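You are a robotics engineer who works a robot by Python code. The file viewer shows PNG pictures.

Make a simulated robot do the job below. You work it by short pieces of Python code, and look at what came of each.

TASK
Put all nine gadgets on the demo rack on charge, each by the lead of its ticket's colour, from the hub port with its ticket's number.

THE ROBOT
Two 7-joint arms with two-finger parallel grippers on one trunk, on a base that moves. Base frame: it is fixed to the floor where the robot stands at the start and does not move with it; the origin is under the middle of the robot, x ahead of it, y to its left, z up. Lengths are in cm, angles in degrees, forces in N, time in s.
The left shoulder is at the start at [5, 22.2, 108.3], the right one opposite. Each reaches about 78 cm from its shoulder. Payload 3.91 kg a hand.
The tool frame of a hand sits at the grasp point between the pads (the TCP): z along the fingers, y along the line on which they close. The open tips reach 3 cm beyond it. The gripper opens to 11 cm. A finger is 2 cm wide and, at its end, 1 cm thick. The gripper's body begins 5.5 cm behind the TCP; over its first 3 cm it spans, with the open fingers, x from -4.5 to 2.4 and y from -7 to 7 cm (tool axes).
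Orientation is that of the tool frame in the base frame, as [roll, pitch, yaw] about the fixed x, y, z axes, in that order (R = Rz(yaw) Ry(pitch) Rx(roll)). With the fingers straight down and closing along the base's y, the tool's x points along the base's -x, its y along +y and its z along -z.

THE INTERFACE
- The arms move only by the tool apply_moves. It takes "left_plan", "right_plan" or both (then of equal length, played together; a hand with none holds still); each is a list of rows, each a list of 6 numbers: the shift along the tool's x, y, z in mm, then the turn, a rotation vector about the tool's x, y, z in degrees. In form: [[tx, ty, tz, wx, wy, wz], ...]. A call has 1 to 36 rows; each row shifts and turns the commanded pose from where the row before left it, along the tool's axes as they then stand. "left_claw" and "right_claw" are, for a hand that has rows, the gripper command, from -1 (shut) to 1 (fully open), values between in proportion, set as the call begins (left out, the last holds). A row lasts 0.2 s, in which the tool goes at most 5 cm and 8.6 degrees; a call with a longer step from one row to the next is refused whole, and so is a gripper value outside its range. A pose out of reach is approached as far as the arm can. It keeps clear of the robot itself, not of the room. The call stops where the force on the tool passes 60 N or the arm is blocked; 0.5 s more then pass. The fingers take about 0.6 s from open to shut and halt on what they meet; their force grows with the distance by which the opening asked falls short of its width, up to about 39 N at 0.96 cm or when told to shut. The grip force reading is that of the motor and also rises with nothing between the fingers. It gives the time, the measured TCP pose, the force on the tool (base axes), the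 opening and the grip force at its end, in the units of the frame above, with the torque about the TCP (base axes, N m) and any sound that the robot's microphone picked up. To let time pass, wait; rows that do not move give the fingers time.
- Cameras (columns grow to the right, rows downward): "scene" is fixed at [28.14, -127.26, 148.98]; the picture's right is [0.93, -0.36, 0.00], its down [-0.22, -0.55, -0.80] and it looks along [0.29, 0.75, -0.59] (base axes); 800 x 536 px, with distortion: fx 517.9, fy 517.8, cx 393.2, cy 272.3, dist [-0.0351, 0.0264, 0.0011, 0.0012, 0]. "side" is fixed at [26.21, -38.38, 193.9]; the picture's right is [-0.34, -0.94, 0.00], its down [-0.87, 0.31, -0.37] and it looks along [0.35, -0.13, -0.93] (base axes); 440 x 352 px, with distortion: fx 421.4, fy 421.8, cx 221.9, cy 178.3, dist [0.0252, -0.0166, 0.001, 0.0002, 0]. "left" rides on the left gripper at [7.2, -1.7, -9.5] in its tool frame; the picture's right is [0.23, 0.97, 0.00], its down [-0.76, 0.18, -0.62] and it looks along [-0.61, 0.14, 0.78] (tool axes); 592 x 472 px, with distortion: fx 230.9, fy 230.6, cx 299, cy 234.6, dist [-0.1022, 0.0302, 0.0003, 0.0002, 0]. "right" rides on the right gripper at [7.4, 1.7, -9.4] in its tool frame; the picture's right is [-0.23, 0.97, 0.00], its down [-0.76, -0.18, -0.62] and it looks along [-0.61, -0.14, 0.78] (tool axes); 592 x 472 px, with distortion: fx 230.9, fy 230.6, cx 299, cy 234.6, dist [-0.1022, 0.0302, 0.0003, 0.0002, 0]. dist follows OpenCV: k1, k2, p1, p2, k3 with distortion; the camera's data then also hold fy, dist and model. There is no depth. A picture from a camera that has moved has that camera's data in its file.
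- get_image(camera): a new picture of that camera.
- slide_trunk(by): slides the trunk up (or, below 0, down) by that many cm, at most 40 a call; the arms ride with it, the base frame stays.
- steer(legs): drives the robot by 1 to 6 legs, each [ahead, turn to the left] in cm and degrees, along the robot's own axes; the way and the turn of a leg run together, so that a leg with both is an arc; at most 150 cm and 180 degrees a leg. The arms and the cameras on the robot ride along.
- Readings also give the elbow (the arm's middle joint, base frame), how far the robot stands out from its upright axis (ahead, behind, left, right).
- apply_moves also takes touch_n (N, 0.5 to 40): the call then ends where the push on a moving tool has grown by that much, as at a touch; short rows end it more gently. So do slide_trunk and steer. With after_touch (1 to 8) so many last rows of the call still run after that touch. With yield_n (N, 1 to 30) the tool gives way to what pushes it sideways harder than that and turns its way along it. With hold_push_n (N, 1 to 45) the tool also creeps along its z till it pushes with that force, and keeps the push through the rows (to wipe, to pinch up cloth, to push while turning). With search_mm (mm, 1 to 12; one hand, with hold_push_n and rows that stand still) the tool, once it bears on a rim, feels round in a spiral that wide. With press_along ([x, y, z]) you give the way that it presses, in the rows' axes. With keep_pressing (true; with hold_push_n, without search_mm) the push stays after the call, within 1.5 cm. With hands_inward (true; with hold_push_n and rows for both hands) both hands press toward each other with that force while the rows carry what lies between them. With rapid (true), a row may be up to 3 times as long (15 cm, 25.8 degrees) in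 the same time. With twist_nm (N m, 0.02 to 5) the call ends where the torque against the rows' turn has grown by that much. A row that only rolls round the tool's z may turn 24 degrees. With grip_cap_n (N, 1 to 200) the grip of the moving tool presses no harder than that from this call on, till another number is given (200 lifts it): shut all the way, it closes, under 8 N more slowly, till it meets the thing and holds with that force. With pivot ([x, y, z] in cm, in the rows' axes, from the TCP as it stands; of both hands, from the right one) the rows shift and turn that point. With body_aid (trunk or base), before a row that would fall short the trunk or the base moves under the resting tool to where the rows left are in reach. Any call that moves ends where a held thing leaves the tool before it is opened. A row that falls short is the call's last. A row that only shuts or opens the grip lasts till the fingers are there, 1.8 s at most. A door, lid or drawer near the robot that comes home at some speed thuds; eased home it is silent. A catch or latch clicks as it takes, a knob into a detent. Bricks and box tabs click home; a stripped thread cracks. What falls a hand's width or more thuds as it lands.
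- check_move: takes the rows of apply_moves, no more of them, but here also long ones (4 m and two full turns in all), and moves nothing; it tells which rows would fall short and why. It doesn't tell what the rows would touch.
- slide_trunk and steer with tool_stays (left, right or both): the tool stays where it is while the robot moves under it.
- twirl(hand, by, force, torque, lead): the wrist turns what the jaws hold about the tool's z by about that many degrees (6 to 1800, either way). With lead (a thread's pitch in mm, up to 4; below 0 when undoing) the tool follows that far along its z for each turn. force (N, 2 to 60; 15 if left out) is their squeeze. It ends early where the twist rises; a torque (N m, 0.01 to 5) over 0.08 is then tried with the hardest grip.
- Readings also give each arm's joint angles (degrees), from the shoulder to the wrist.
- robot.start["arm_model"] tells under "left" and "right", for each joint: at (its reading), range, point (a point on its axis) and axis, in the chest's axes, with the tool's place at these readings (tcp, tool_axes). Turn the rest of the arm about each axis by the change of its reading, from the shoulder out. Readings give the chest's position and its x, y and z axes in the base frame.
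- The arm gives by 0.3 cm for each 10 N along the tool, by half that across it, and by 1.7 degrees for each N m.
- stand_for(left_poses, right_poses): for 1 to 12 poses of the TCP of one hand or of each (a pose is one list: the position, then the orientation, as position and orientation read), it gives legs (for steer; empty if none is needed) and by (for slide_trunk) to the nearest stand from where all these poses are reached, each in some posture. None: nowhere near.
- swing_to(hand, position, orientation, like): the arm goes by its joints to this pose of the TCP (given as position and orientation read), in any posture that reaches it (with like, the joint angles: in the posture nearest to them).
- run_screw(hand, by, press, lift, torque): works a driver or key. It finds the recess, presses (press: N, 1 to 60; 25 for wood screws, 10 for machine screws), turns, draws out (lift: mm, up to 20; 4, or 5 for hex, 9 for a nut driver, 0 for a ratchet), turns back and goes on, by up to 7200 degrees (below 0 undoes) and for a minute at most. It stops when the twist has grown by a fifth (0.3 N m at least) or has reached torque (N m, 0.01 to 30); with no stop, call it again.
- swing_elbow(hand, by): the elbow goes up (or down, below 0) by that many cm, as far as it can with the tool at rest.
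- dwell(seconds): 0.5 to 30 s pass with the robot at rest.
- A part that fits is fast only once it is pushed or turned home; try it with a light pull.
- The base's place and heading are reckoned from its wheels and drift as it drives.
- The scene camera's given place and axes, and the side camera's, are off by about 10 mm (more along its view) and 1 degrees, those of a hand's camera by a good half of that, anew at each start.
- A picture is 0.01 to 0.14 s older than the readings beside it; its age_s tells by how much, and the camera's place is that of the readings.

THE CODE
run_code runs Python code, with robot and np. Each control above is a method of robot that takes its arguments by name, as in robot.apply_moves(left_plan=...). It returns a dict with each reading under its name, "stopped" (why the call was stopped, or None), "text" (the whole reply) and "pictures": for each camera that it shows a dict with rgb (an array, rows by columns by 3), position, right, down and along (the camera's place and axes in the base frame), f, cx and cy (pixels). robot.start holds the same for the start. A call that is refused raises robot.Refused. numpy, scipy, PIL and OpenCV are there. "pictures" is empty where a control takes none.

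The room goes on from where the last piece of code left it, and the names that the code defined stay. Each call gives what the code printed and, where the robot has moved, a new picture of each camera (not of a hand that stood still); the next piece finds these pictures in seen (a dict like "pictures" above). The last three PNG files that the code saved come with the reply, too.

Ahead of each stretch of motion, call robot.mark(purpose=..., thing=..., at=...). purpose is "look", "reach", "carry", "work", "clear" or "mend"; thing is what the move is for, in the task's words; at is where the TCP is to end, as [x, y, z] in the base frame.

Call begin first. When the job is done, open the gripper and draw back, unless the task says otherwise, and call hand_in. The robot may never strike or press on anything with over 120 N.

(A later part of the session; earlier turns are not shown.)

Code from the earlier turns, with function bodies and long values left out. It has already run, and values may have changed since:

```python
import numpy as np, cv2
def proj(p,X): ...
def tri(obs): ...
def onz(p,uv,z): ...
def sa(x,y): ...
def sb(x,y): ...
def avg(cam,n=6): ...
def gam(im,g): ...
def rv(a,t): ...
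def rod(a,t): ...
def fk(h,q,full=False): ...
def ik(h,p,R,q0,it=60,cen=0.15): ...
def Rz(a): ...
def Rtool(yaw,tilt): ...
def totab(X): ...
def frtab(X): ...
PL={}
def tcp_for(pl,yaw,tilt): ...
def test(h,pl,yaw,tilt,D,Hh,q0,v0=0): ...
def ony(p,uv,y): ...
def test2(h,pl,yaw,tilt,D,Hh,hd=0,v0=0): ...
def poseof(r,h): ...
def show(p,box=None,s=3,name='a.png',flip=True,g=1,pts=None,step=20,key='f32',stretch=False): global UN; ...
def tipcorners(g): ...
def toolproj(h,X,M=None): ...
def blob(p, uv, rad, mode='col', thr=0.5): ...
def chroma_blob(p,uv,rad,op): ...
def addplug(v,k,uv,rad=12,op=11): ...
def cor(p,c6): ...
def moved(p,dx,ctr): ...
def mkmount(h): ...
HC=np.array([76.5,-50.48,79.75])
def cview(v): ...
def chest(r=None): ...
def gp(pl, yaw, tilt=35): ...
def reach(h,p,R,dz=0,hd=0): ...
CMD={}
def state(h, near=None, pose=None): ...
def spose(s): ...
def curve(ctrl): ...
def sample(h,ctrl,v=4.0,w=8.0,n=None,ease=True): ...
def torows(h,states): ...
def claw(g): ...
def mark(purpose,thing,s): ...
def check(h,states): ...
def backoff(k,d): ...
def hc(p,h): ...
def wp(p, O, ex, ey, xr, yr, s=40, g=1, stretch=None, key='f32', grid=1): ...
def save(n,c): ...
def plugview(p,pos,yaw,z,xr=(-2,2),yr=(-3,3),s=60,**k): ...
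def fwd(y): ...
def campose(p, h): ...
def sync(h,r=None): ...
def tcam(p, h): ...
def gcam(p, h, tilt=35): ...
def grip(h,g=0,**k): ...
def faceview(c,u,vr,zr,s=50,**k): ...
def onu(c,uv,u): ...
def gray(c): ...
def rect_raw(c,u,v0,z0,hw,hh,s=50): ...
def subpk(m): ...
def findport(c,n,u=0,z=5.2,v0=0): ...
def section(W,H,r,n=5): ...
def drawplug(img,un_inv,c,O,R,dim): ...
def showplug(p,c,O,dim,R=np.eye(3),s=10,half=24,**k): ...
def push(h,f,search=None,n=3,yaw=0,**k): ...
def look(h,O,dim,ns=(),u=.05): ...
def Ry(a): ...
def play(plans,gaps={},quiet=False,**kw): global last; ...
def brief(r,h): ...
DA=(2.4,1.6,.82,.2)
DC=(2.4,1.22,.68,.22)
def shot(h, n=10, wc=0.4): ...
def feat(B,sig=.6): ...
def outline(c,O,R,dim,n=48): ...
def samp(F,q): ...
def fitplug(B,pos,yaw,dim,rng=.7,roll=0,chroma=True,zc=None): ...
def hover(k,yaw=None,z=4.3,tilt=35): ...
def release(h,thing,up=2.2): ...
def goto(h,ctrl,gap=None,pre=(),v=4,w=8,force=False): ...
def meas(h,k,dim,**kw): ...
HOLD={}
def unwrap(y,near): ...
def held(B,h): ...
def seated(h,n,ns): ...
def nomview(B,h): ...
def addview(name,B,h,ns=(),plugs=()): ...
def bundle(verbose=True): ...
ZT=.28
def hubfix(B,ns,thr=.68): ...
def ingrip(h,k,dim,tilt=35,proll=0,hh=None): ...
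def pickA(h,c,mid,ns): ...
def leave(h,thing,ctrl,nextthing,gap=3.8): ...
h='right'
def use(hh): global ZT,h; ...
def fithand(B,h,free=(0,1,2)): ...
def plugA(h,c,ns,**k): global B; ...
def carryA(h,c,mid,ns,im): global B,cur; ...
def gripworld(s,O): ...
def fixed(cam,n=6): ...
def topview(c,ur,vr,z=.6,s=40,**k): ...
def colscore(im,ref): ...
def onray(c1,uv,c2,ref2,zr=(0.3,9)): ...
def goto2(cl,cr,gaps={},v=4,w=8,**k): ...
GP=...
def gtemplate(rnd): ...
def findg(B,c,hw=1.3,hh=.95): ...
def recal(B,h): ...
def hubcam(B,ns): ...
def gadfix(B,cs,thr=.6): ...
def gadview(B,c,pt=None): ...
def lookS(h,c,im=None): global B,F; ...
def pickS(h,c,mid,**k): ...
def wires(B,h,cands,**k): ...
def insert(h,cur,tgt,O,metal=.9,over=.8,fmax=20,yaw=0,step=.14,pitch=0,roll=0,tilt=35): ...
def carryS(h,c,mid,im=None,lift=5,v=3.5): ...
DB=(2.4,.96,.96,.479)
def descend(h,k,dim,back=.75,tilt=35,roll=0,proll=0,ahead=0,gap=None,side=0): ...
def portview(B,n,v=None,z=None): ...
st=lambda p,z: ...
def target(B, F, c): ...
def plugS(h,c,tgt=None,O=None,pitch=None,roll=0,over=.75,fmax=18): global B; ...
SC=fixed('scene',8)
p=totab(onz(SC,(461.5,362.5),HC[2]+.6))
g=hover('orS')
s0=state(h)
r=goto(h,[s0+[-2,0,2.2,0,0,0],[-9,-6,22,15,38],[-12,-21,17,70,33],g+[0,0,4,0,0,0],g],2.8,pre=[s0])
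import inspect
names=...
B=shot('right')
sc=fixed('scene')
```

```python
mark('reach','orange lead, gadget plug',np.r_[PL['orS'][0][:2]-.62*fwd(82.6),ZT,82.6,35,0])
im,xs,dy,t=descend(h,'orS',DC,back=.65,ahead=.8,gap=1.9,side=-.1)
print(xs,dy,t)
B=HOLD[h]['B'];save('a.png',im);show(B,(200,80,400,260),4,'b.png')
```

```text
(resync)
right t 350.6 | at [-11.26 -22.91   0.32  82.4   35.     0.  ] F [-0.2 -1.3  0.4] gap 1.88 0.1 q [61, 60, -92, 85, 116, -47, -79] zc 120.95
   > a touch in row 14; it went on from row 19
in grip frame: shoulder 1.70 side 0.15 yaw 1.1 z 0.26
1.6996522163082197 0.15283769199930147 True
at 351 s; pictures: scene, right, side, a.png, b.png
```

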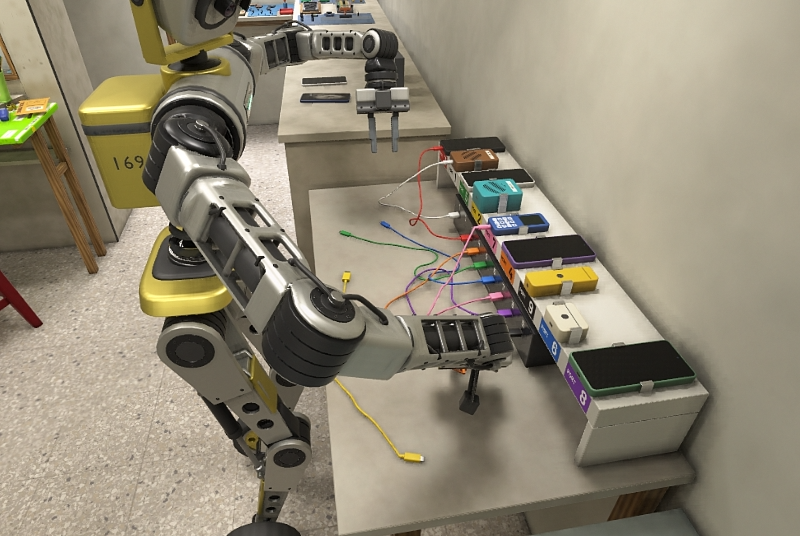

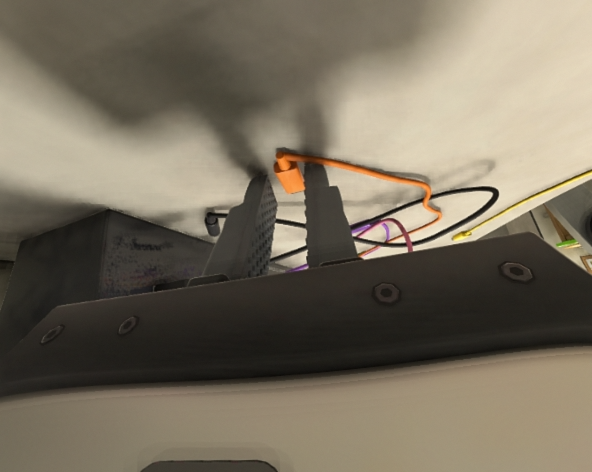

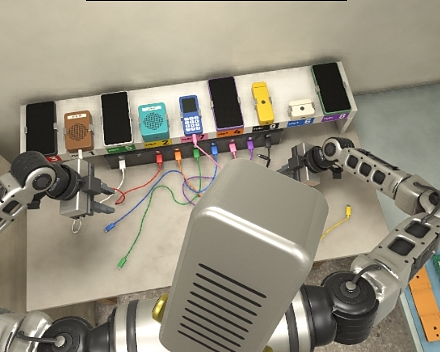

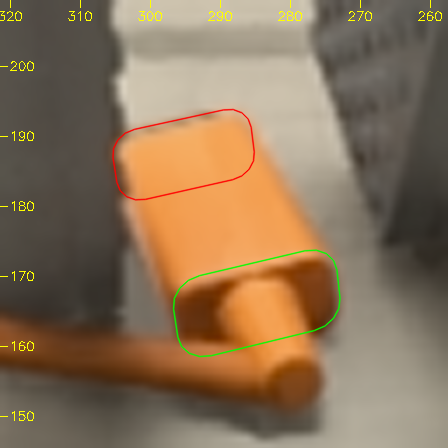

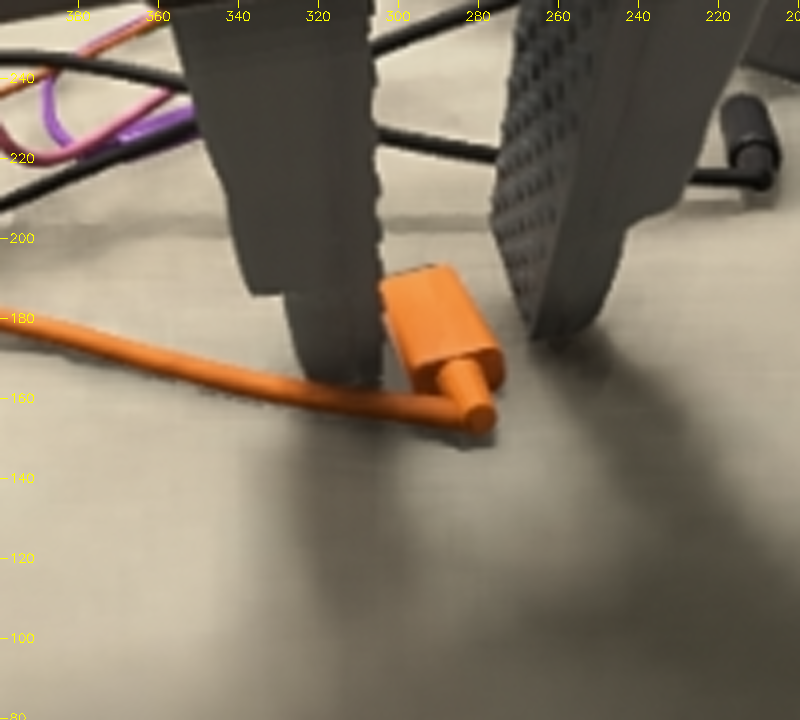

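```python
HOLD[h]['O'][0]=1.78
carryS(h,'or',[np.array([-12,-19,11,52,35,0]),np.array([-11.5,-12,14.5,14,35,0])],im)
```

```text
right t 351.2 | at [-11.26 -22.9    0.31  82.4   35.     0.  ] F [ 0.2 -0.1 -0.3] gap 1.08 39.3 q [61, 60, -92, 85, 116, -47, -79] zc 120.95
right t 354.7 | at [-4.97 -9.09 14.36  0.07 35.1  -0.33] F [-0.8 -0.7 -0.5] gap 1.08 38.9 q [74, 37, -87, 113, 42, -81, 78] zc 120.3
sockets [('pi', 0.46, np.float64(0.63), np.float64(0.33)), ('or', 0.86, np.float64(-0.11), np.float64(-0.1)), ('bk', 0.95, np.float64(-0.36), np.float64(-0.07)), ('bl', 0.92, np.float64(-0.55), np.float64(-0.11))]
hand [-5.03 -9.07 14.27  0.1  35.12 -0.3 ]
in hand: shoulder [1.78 0.   0.32] nose-up 3.6 roll -1.3
at 355 s; pictures: scene, right, side, a.png
```

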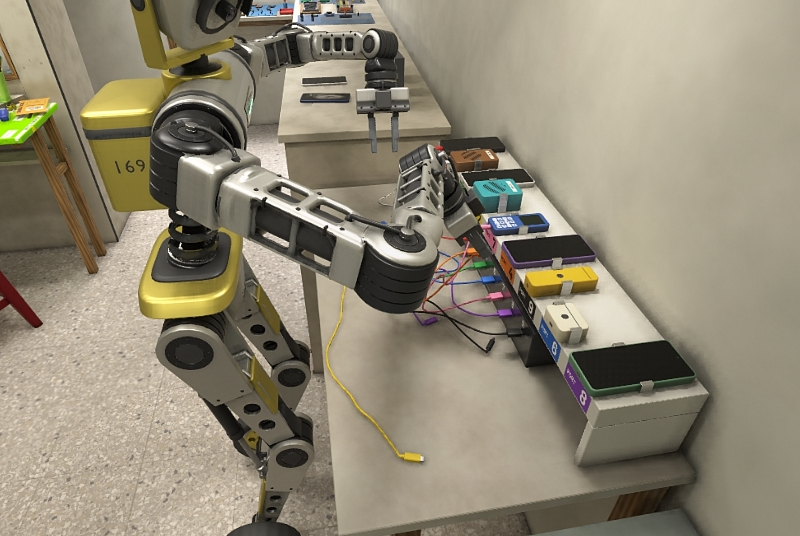

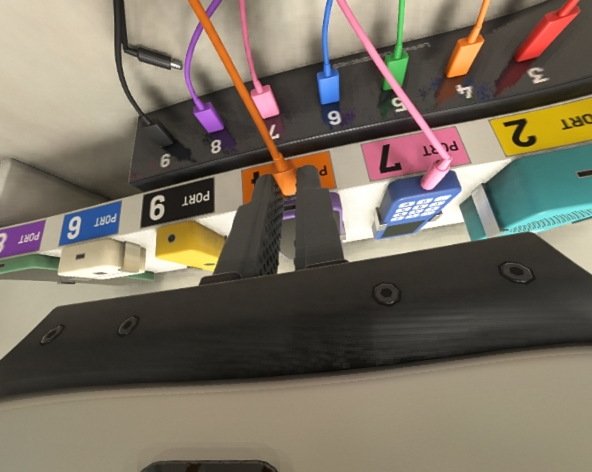

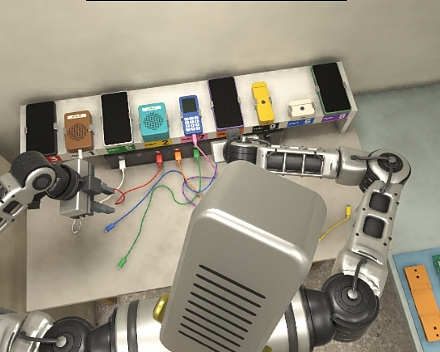

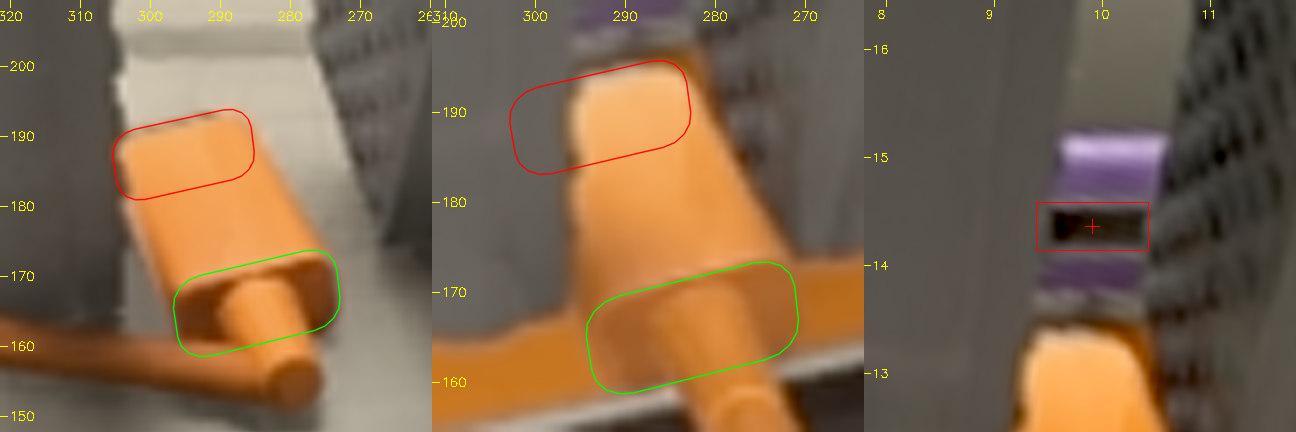

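```python
t=target(B,F,'or');print(t)
save('a.png',wires(B,h,[([1.78,0,.29],1),([1.78,0,.31],2.5),([1.9,0,.27],1)],g=.8))
```

```text
model [-0.52 -9.88 14.49] own [-0.52 -9.86 14.49] 0.85842836
[-0.52 -9.86 14.49]
at 355 s; pictures: a.png
```

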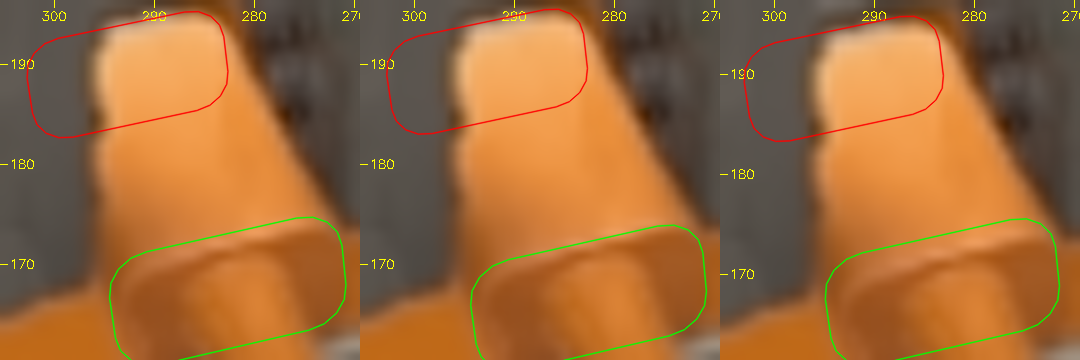

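```python
ok=plugS(h,'or',O=[1.76,0,.30],pitch=2.5)
```

```text
model [-0.52 -9.88 14.49] own [-0.52 -9.86 14.49] 0.85842836
right t 359.4 | at [-1.9  -9.83 14.26 -0.35 32.6  -0.08] F [ 2.5  0.6 -1.5] gap 1.08 39.2 q [76, 36, -86, 105, 46, -77, 72] zc 120.62
   > heard: snap
snap True socket from finger corner [1.5  0.   0.27] assumed [1.76 0.   0.3 ]
at 359 s; pictures: scene, right, side
```

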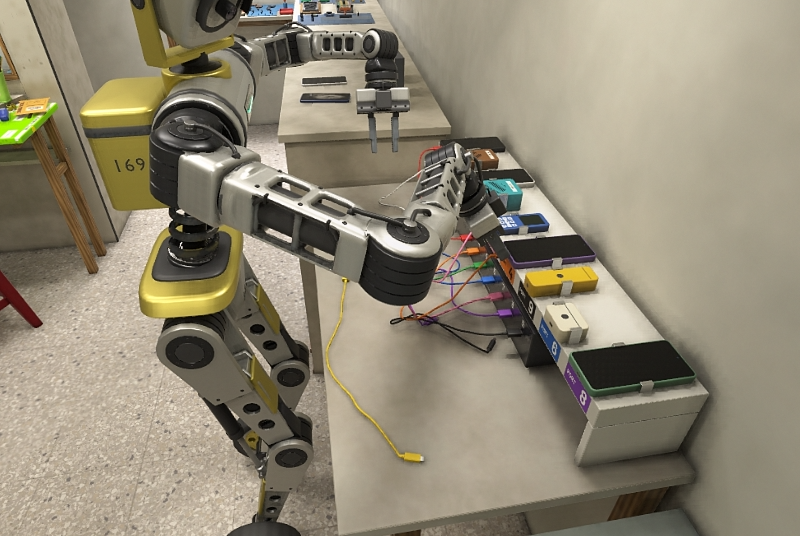

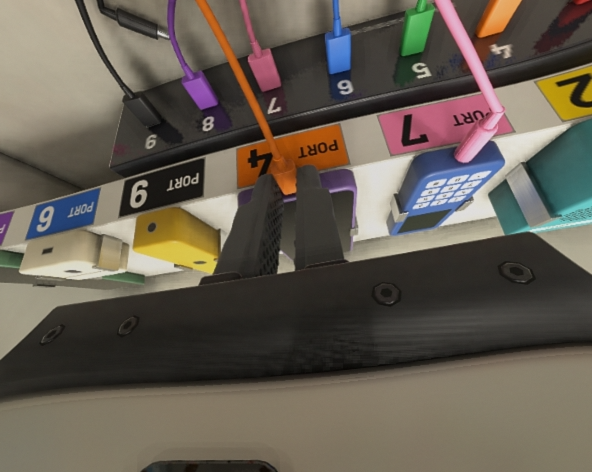

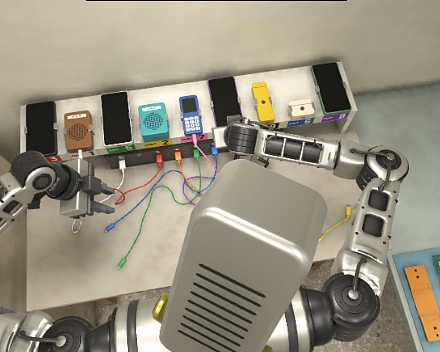

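```python
sc=fixed('scene');sd=fixed('side')
show(sc,(370,240,560,380),6,'a.png',flip=False,g=.8)
save('b.png',np.hstack([topview(sc,(-26,2),(-32,2),z=.6,s=20,grid=2),topview(B,(-26,2),(-32,2),z=.6,s=20,grid=2)]))
save('c.png',topview(B,(-12,1),(-26,-10),z=.6,s=60,g=.8))
```

```text
at 359 s; pictures: a.png, b.png, c.png
```

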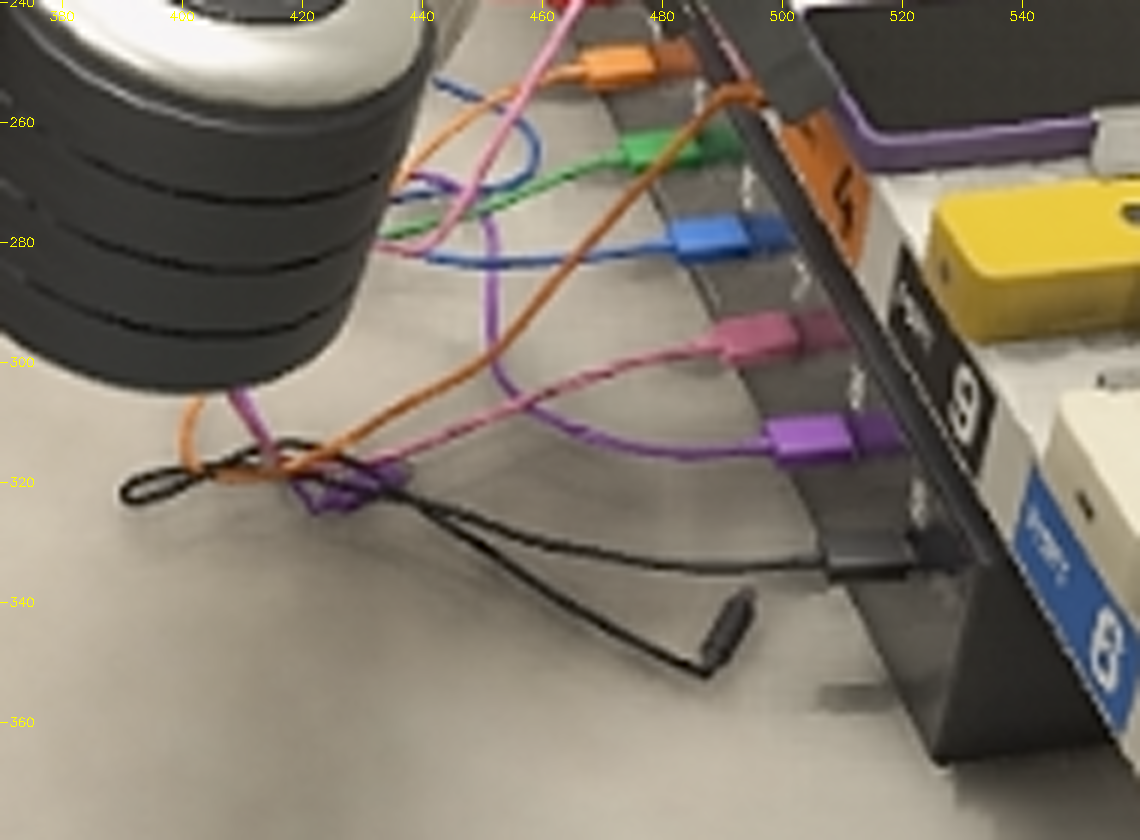

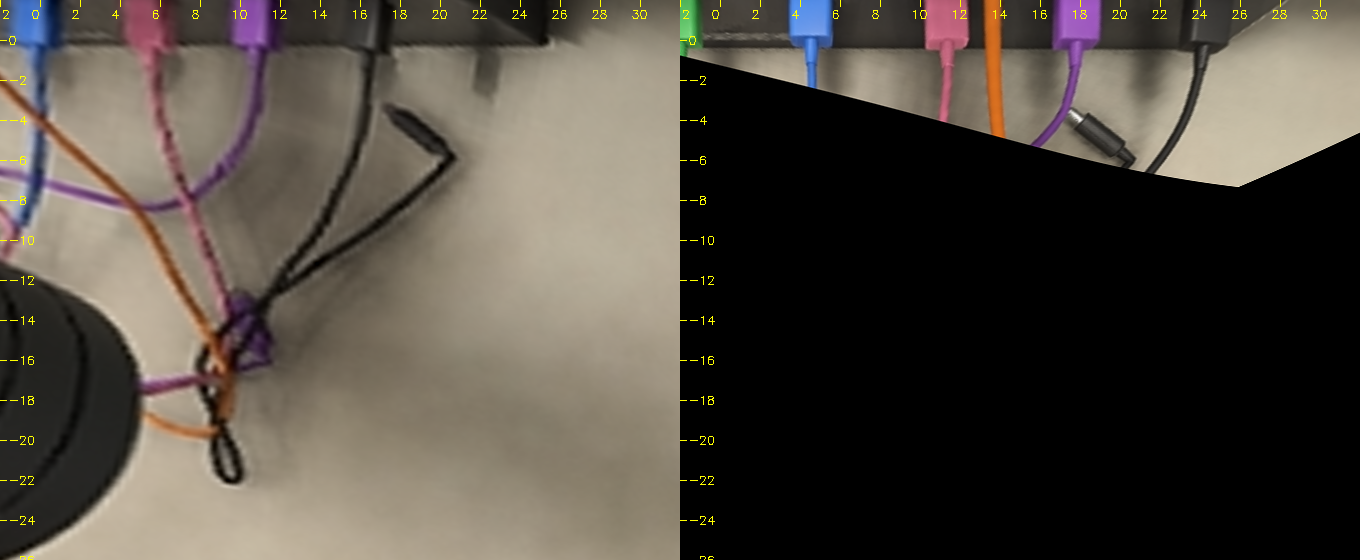

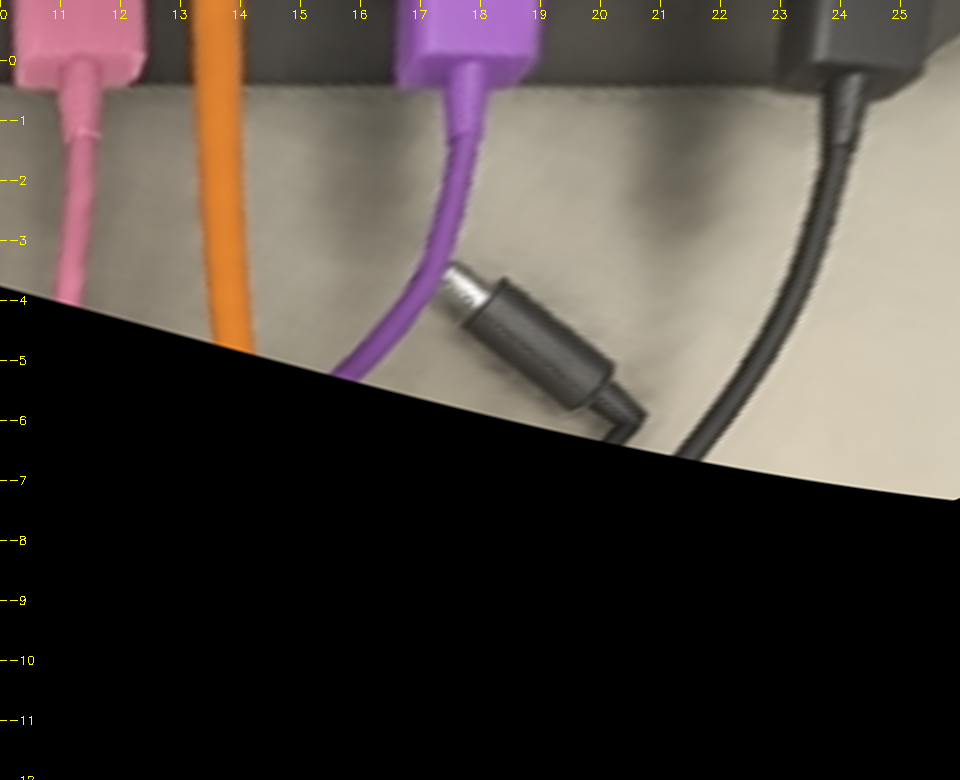

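```python
p,y,im=fitplug(B,np.array([-4.75,-19.0]),51,DB,chroma=False);print(p,y);PL['bkS']=(p,y);save('a.png',im)
# black hub-side leg: points from scene picture, curve in hand picture
def sp(X,Y): return np.array([370+(X+.5)/6-.5,240+(Y+.5)/6-.5])
Ls=[sp(*q) for q in [(800,563),(750,567),(700,569),(650,565),(600,558),(550,547),(500,529),(450,510),(400,492)]]
Lh=[(-.3,-24.1),(-1.4,-24.0),(-2.5,-23.75),(-4,-23.1),(-5.3,-22.35),(-6.6,-21.5)]
cam=totab(B['position']);print(cam)
for q in Lh:
    d=np.array([*q,.6])-cam;best=None
    for z in np.arange(1,6,.02):
        X=cam+d*(z-cam[2])/d[2];uv=proj(sc,frtab(X))[0]
        A=np.array(Ls);t=np.linspace(0,1,50)[:,None];C=np.vstack([a+(b-a)*t for a,b in zip(A,A[1:])]);e=np.linalg.norm(C-uv,axis=1).min()
        if best is None or e<best[0]:best=(e,X)
    print(np.round(best[1],2),round(best[0],2))
g=p[:2]-.45*fwd(y)
pre=np.r_[g-3.7*fwd(y),3.0,y,50,0]
s0=state(h)
ctrl=[np.array([-10,-18,15,18,36,0]),np.array([-11.5,-26.5,8,45,47,0]),pre]
S=sample(h,[s0+[-1.5,0,2.5,0,0,0]]+ctrl);print(np.round(S,1));check(h,np.vstack([S,np.r_[g,ZT,y,50,0]]))
```

```text
[ -4.79 -19.  ] 51.80381813667536
[-12.29  -7.94  21.58]
[ -2.92 -20.57   5.18] 3.01
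[ -3.67 -20.65   4.98] 0.04
[ -4.51 -20.51   4.9 ] 0.02
[ -5.6  -20.17   4.66] 0.03
[ -6.57 -19.73   4.42] 0.05
[ -7.57 -19.19   4.18] 0.06
[[ -2.8 -10.1  15.    0.5  32.5   0. ]
 [ -4.7 -11.7  15.7   4.2  33.3   0. ]
 [ -6.8 -14.6  15.2  11.2  35.1   0. ]
 [ -8.5 -17.4  14.   18.5  37.3   0. ]
 [ -9.6 -20.   12.5  25.7  39.7   0. ]
 [-10.3 -22.2  10.8  32.9  42.3   0. ]
 [-10.3 -23.7   8.7  39.9  45.1   0. ]
 [ -9.3 -23.9   5.8  47.   47.9   0. ]
 [ -8.  -22.9   3.8  50.7  49.5   0. ]
 [ -7.4 -22.3   3.   51.8  50.    0. ]]
check: every row is in reach
at 359 s; pictures: scene, side, a.png
```

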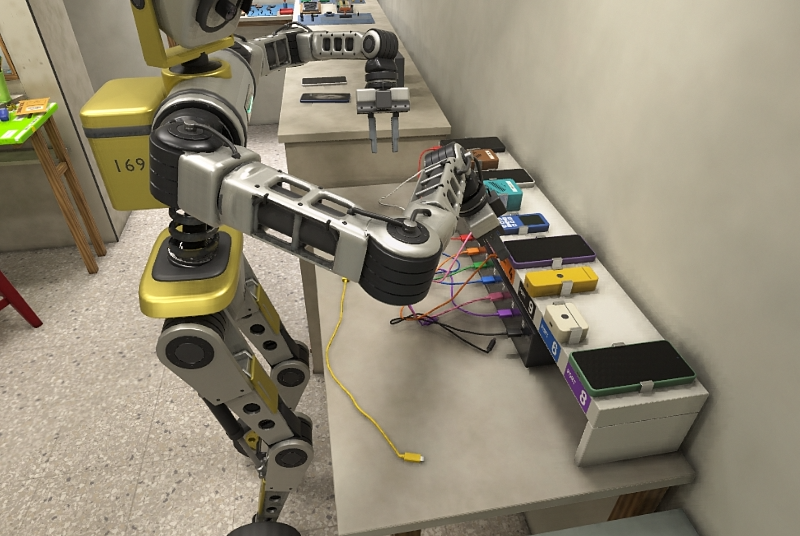

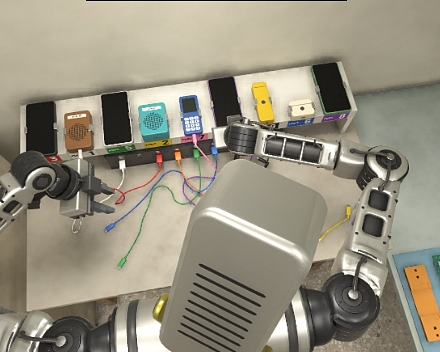

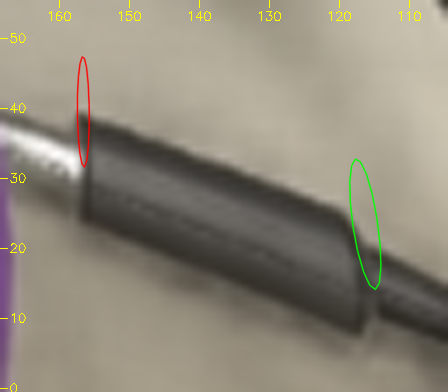

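```python
r=leave(h,'orange lead',ctrl,'black lead, gadget plug',gap=2.1)
B=meas(h,'bkS',DB,chroma=False);show(B,(170,80,430,290),4,'b.png',g=.75)
```

```text
right t 362.4 | at [ -7.31 -22.3    3.05  51.72  49.7   -0.06] F [ 0.2  0.1 -0.4] gap 2.08 0.0 q [53, 67, -87, 95, 123, -20, -63] zc 120.62
bkS was [ -4.79 -19.  ] 51.8 now [ -4.71 -18.99] 51.4 hand [ -7.36 -22.29   3.    51.77  49.67  -0.02]
at 362 s; pictures: scene, right, side, a.png, b.png
```

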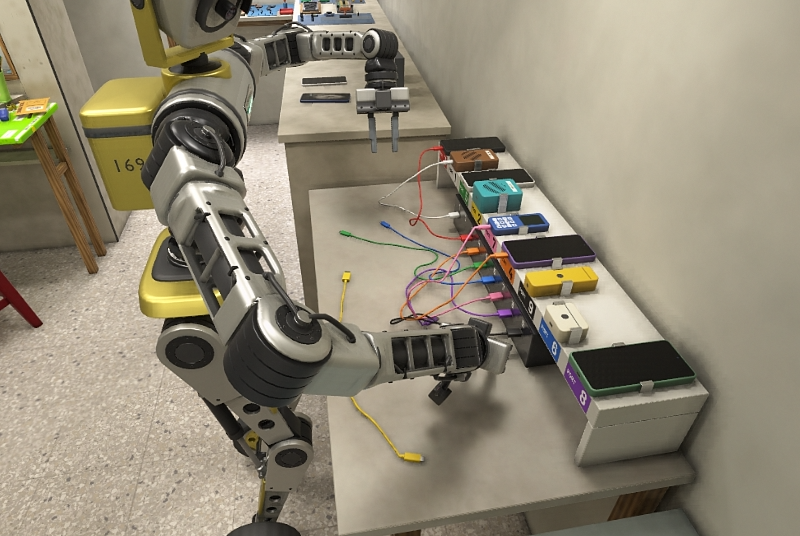

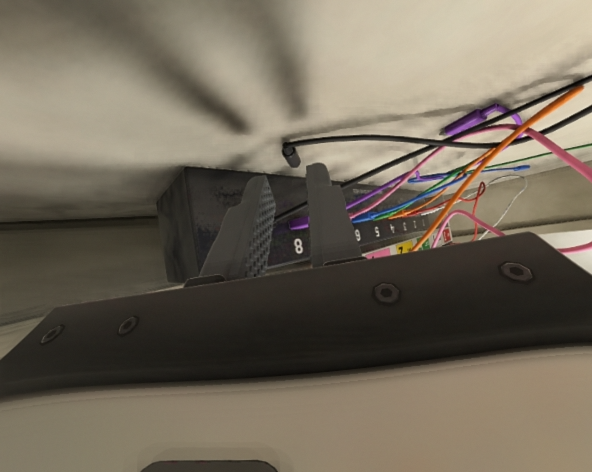

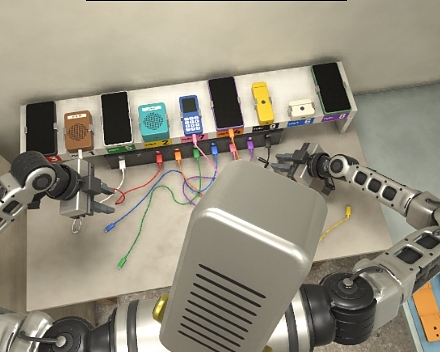

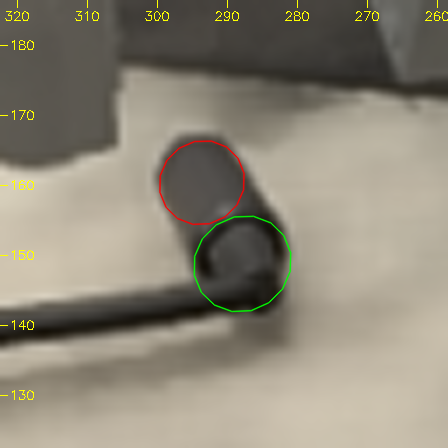

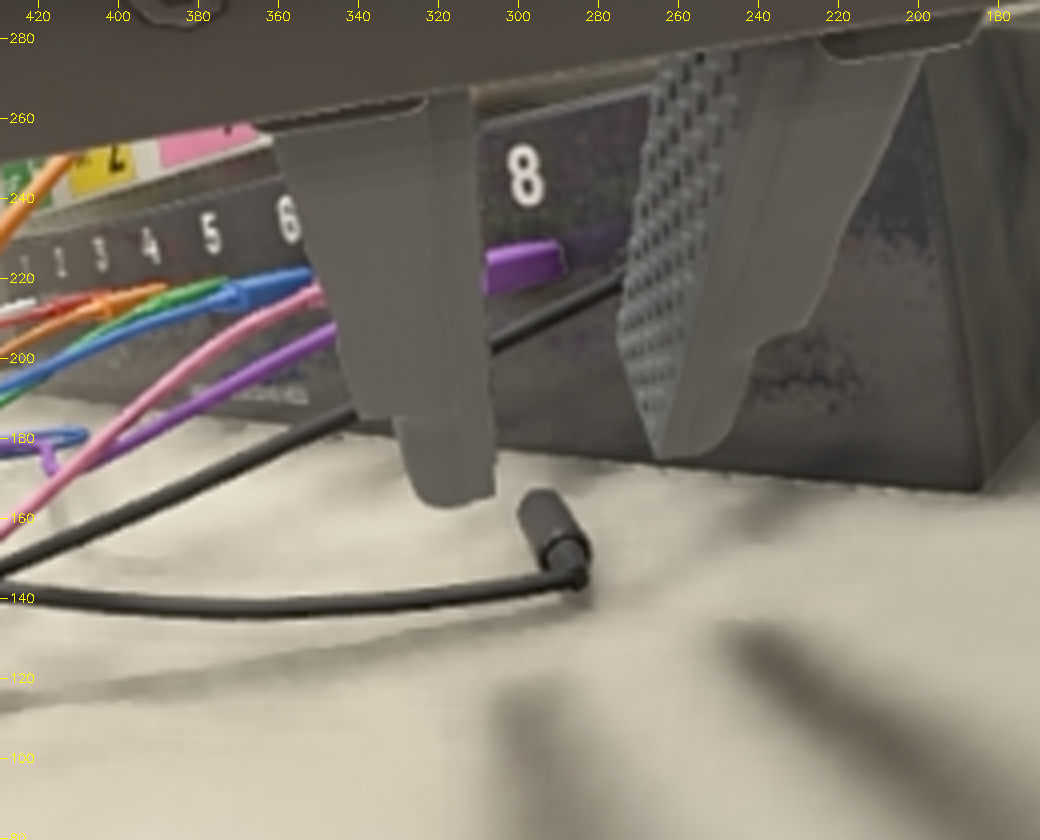

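```python
p,y=PL['bkS'];g=p[:2]-.5*fwd(y);st=lambda d,z:np.r_[g-d*fwd(y),z,y,50,0]
S=[st(3.1,2.55),st(2.3,2.05),st(1.4,1.55),st(.6,1.05),st(.15,.7)]+[st(0,z) for z in ZT+np.arange(.38,-.7,-.1)]
S.append(S[-1]+[0,0,.06,0,0,0])
mark('reach','black lead, gadget plug',st(0,ZT))
r=play({h:np.array(S)},touch_n=2.5,after_touch=1)
im,xs,dy=ingrip(h,'bkS',DB,50,0);CMD[h]=(HOLD[h]['B']['tool'][0],spose(S[-1])[1])
save('a.png',im);show(HOLD[h]['B'],(170,80,430,290),4,'b.png',g=.75)
```

```text
(resync)
right t 366.6 | at [ -5.   -19.34   0.38  51.22  49.7   -0.06] F [-0.8 -0.1 -0.6] gap 2.08 0.0 q [54, 59, -91, 89, 121, -16, -61] zc 120.45
   > a touch in row 12; it went on from row 17
in grip frame: shoulder 1.69 side -0.18 yaw 0.4 z 0.35
at 367 s; pictures: scene, right, side, a.png, b.png
```

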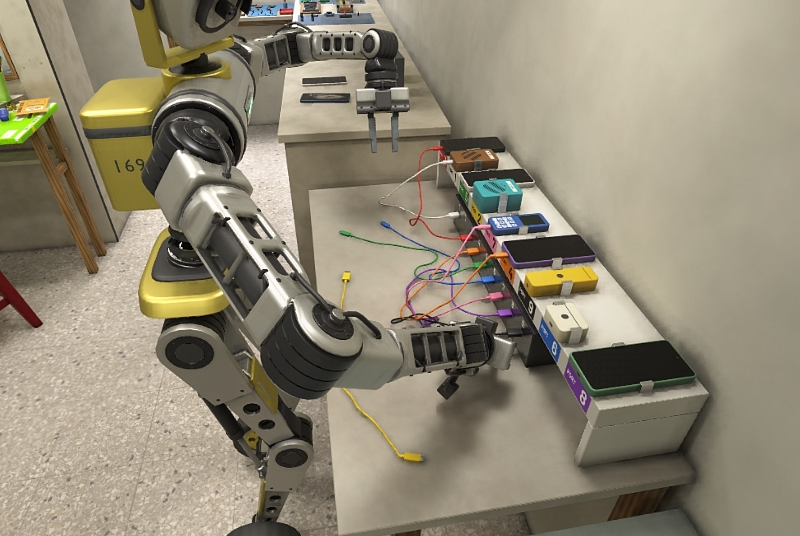

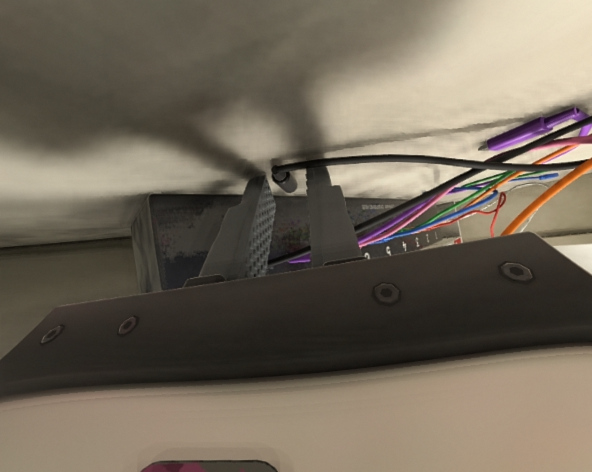

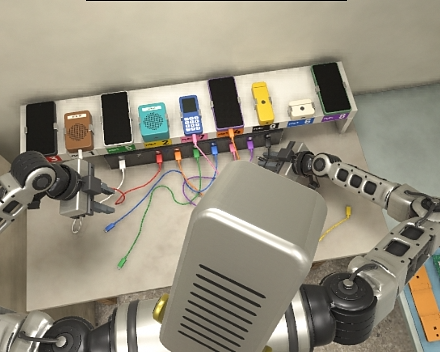

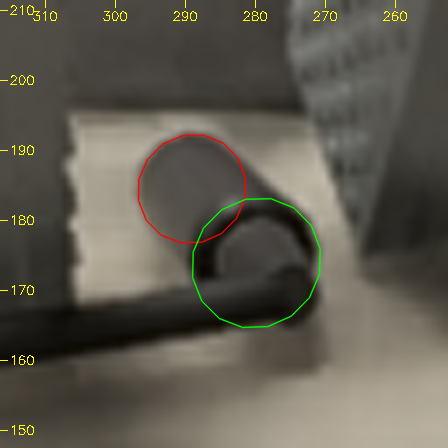

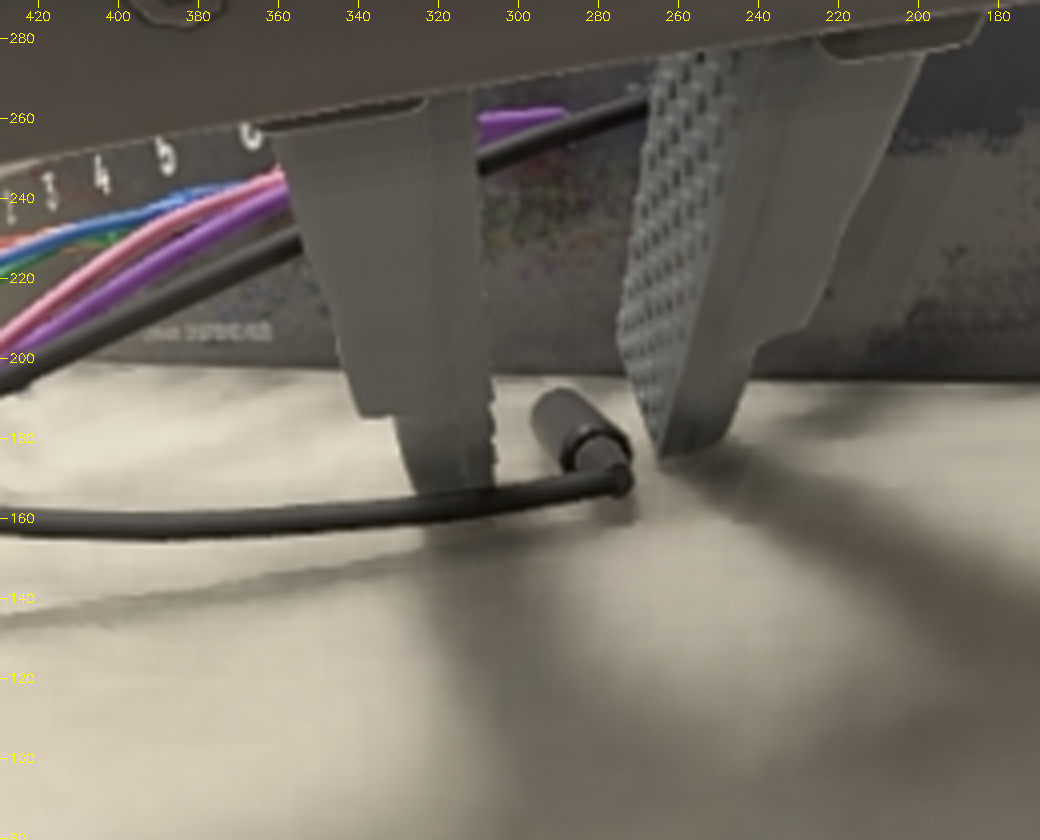

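```python
O=HOLD[h]['O'];s0=state(h);c='bk'
goal=np.array([GP[c][0]-3.4-O[0],GP[c][1]+.7,GP[c][2]-O[2]-.5,0,50,0])
f=np.r_[fwd(s0[3]),0,0,0,0]
ctrl=[s0-3*f+[0,0,1.8,0,0,0],s0-8*f+[0,0,4,0,0,0],np.array([-11.5,-24,10.5,30,50,0]),goal+[-4,-.5,.2,4,0,0],goal]
S=sample(h,ctrl,v=3.2,w=7);print(np.round(S,1));cc=check(h,S)
if 'every row' in cc['text']:
    r=grip(h)
    if .7<r[h+'_finger_gap']<1.0:
        mark('carry','black lead, plug to the yellow torch',goal)
        r=goto(h,ctrl,v=3.2,w=7)
        if r: lookS(h,c,im)
```

```text
[[ -5.6 -20.    0.8  51.4  50.    0. ]
 [ -6.8 -21.5   1.9  51.3  50.    0. ]
 [ -8.5 -23.4   3.5  50.2  50.    0. ]
 [-10.  -24.6   5.7  45.6  50.    0. ]
 [-10.7 -24.5   7.8  38.9  50.    0. ]
 [-10.8 -23.8   9.4  32.2  50.    0. ]
 [-10.7 -22.9  10.7  25.5  50.    0. ]
 [-10.3 -21.9  11.9  18.8  50.    0. ]
 [ -9.5 -20.8  13.   12.1  50.    0. ]
 [ -8.1 -19.7  13.8   5.4  50.    0. ]
 [ -6.2 -19.1  14.1   1.1  50.    0. ]
 [ -5.3 -18.9  14.1   0.   50.    0. ]]
check: every row is in reach
right t 367.2 | at [ -5.01 -19.36   0.36  51.3   49.6   -0.  ] F [-0.  -0.3 -0.1] gap 0.85 39.1 q [54, 59, -91, 89, 121, -16, -61] zc 120.45
right t 370.3 | at [ -5.17 -18.92  14.07   0.22  50.1   -0.06] F [ 0.  -0.7  0.2] gap 0.85 39.1 q [58, 58, -78, 125, 19, -69, 76] zc 120.23
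sockets [('bk', 0.84, np.float64(-0.18), np.float64(-0.1)), ('bl', 0.94, np.float64(-0.32), np.float64(-0.11)), ('pu', 0.95, np.float64(-0.44), np.float64(-0.16))]
hand [ -5.28 -18.85  14.08   0.14  50.06  -0.03]
in hand: shoulder [1.69 0.   0.43] nose-up -2.9 roll 3.1
at 370 s; pictures: scene, right, side, a.png
```

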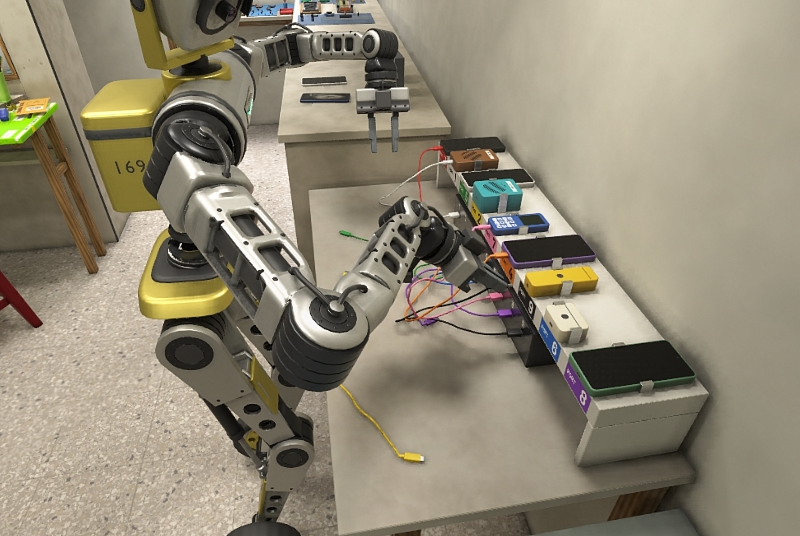

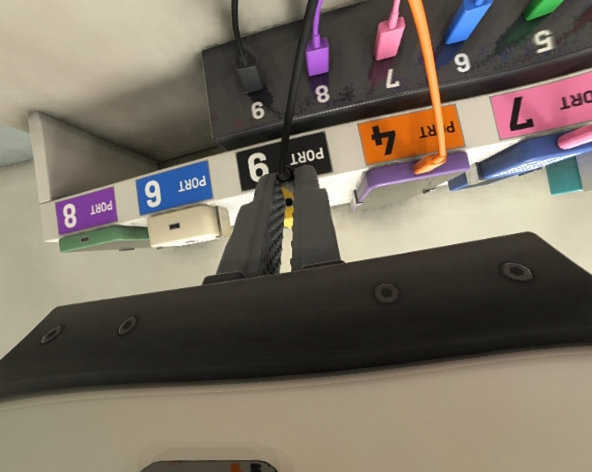

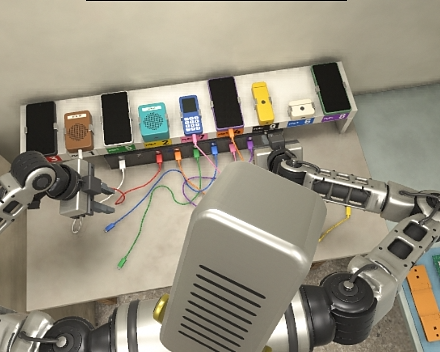

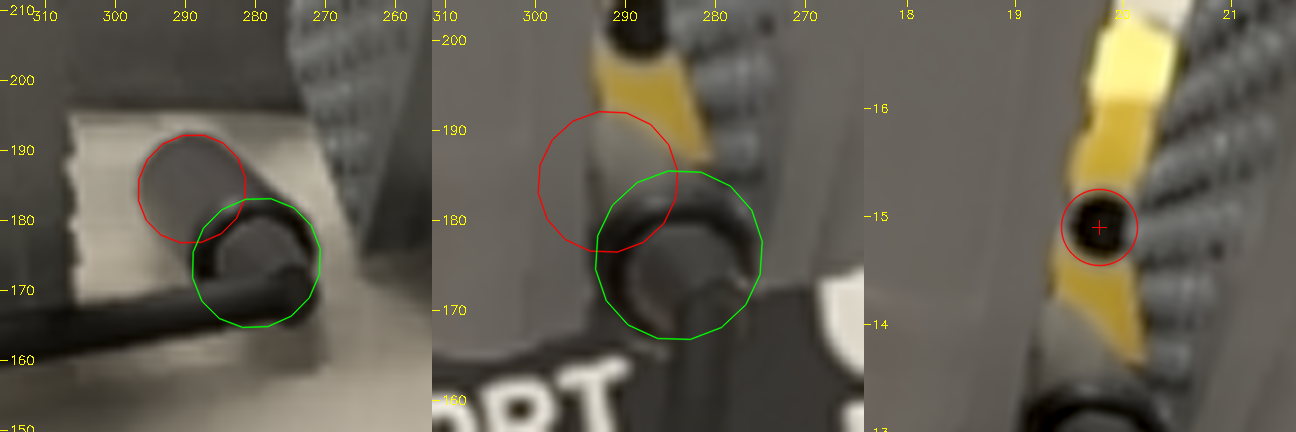

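```python
print(HOLD[h]['O']);t=target(B,F,'bk');print(t)
save('a.png',wires(B,h,[([1.69,0,.40],0),([1.69,0,.42],1.5),([1.69,0,.44],3)],g=.6))
```

```text
[1.69 0.   0.4 ]
model [ -0.42 -19.75  14.92] own [ -0.42 -19.74  14.94] 0.84213305
[ -0.42 -19.74  14.94]
at 370 s; pictures: a.png
```

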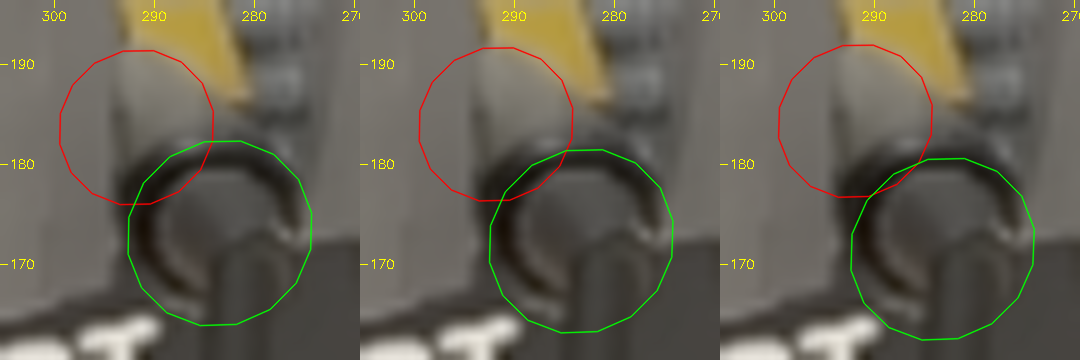

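```python
ok=plugS(h,'bk',O=[1.69,0,.40],pitch=-.5)
```

```text
model [ -0.42 -19.75  14.92] own [ -0.42 -19.74  14.94] 0.84213305
right t 375.4 | at [ -1.99 -19.81  14.59  -0.25  49.9   -0.13] F [-2.7 -0.6  0.6] gap 0.84 39.2 q [59, 56, -76, 118, 23, -66, 72] zc 120.23
   > heard: snap
snap True socket from finger corner [1.61 0.01 0.4 ] assumed [1.69 0.   0.4 ]
at 375 s; pictures: scene, right, side
```

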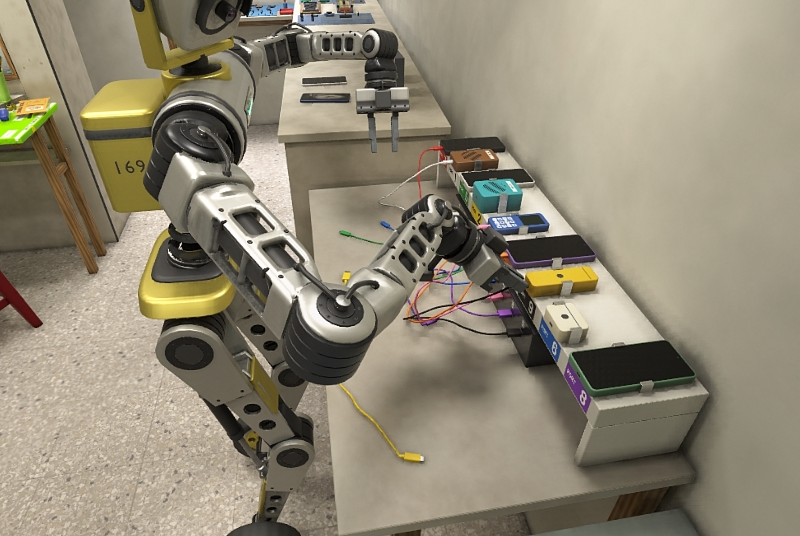

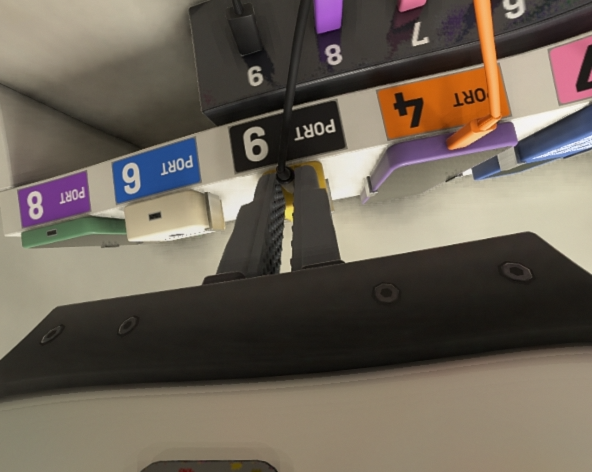

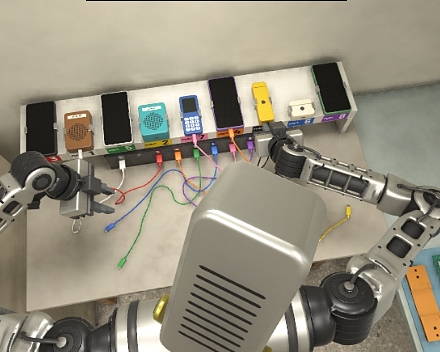

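```python
sc=fixed('scene',10);sd=fixed('side',10);BL=shot('left')
show(sc,(380,240,540,350),7,'a.png',flip=False,g=.8)
show(sd,(95,135,285,275),6,'b.png',flip=False,g=.8)
show(BL,None,2,'c.png',g=.8)
```

```text
at 375 s; pictures: a.png, b.png, c.png
```

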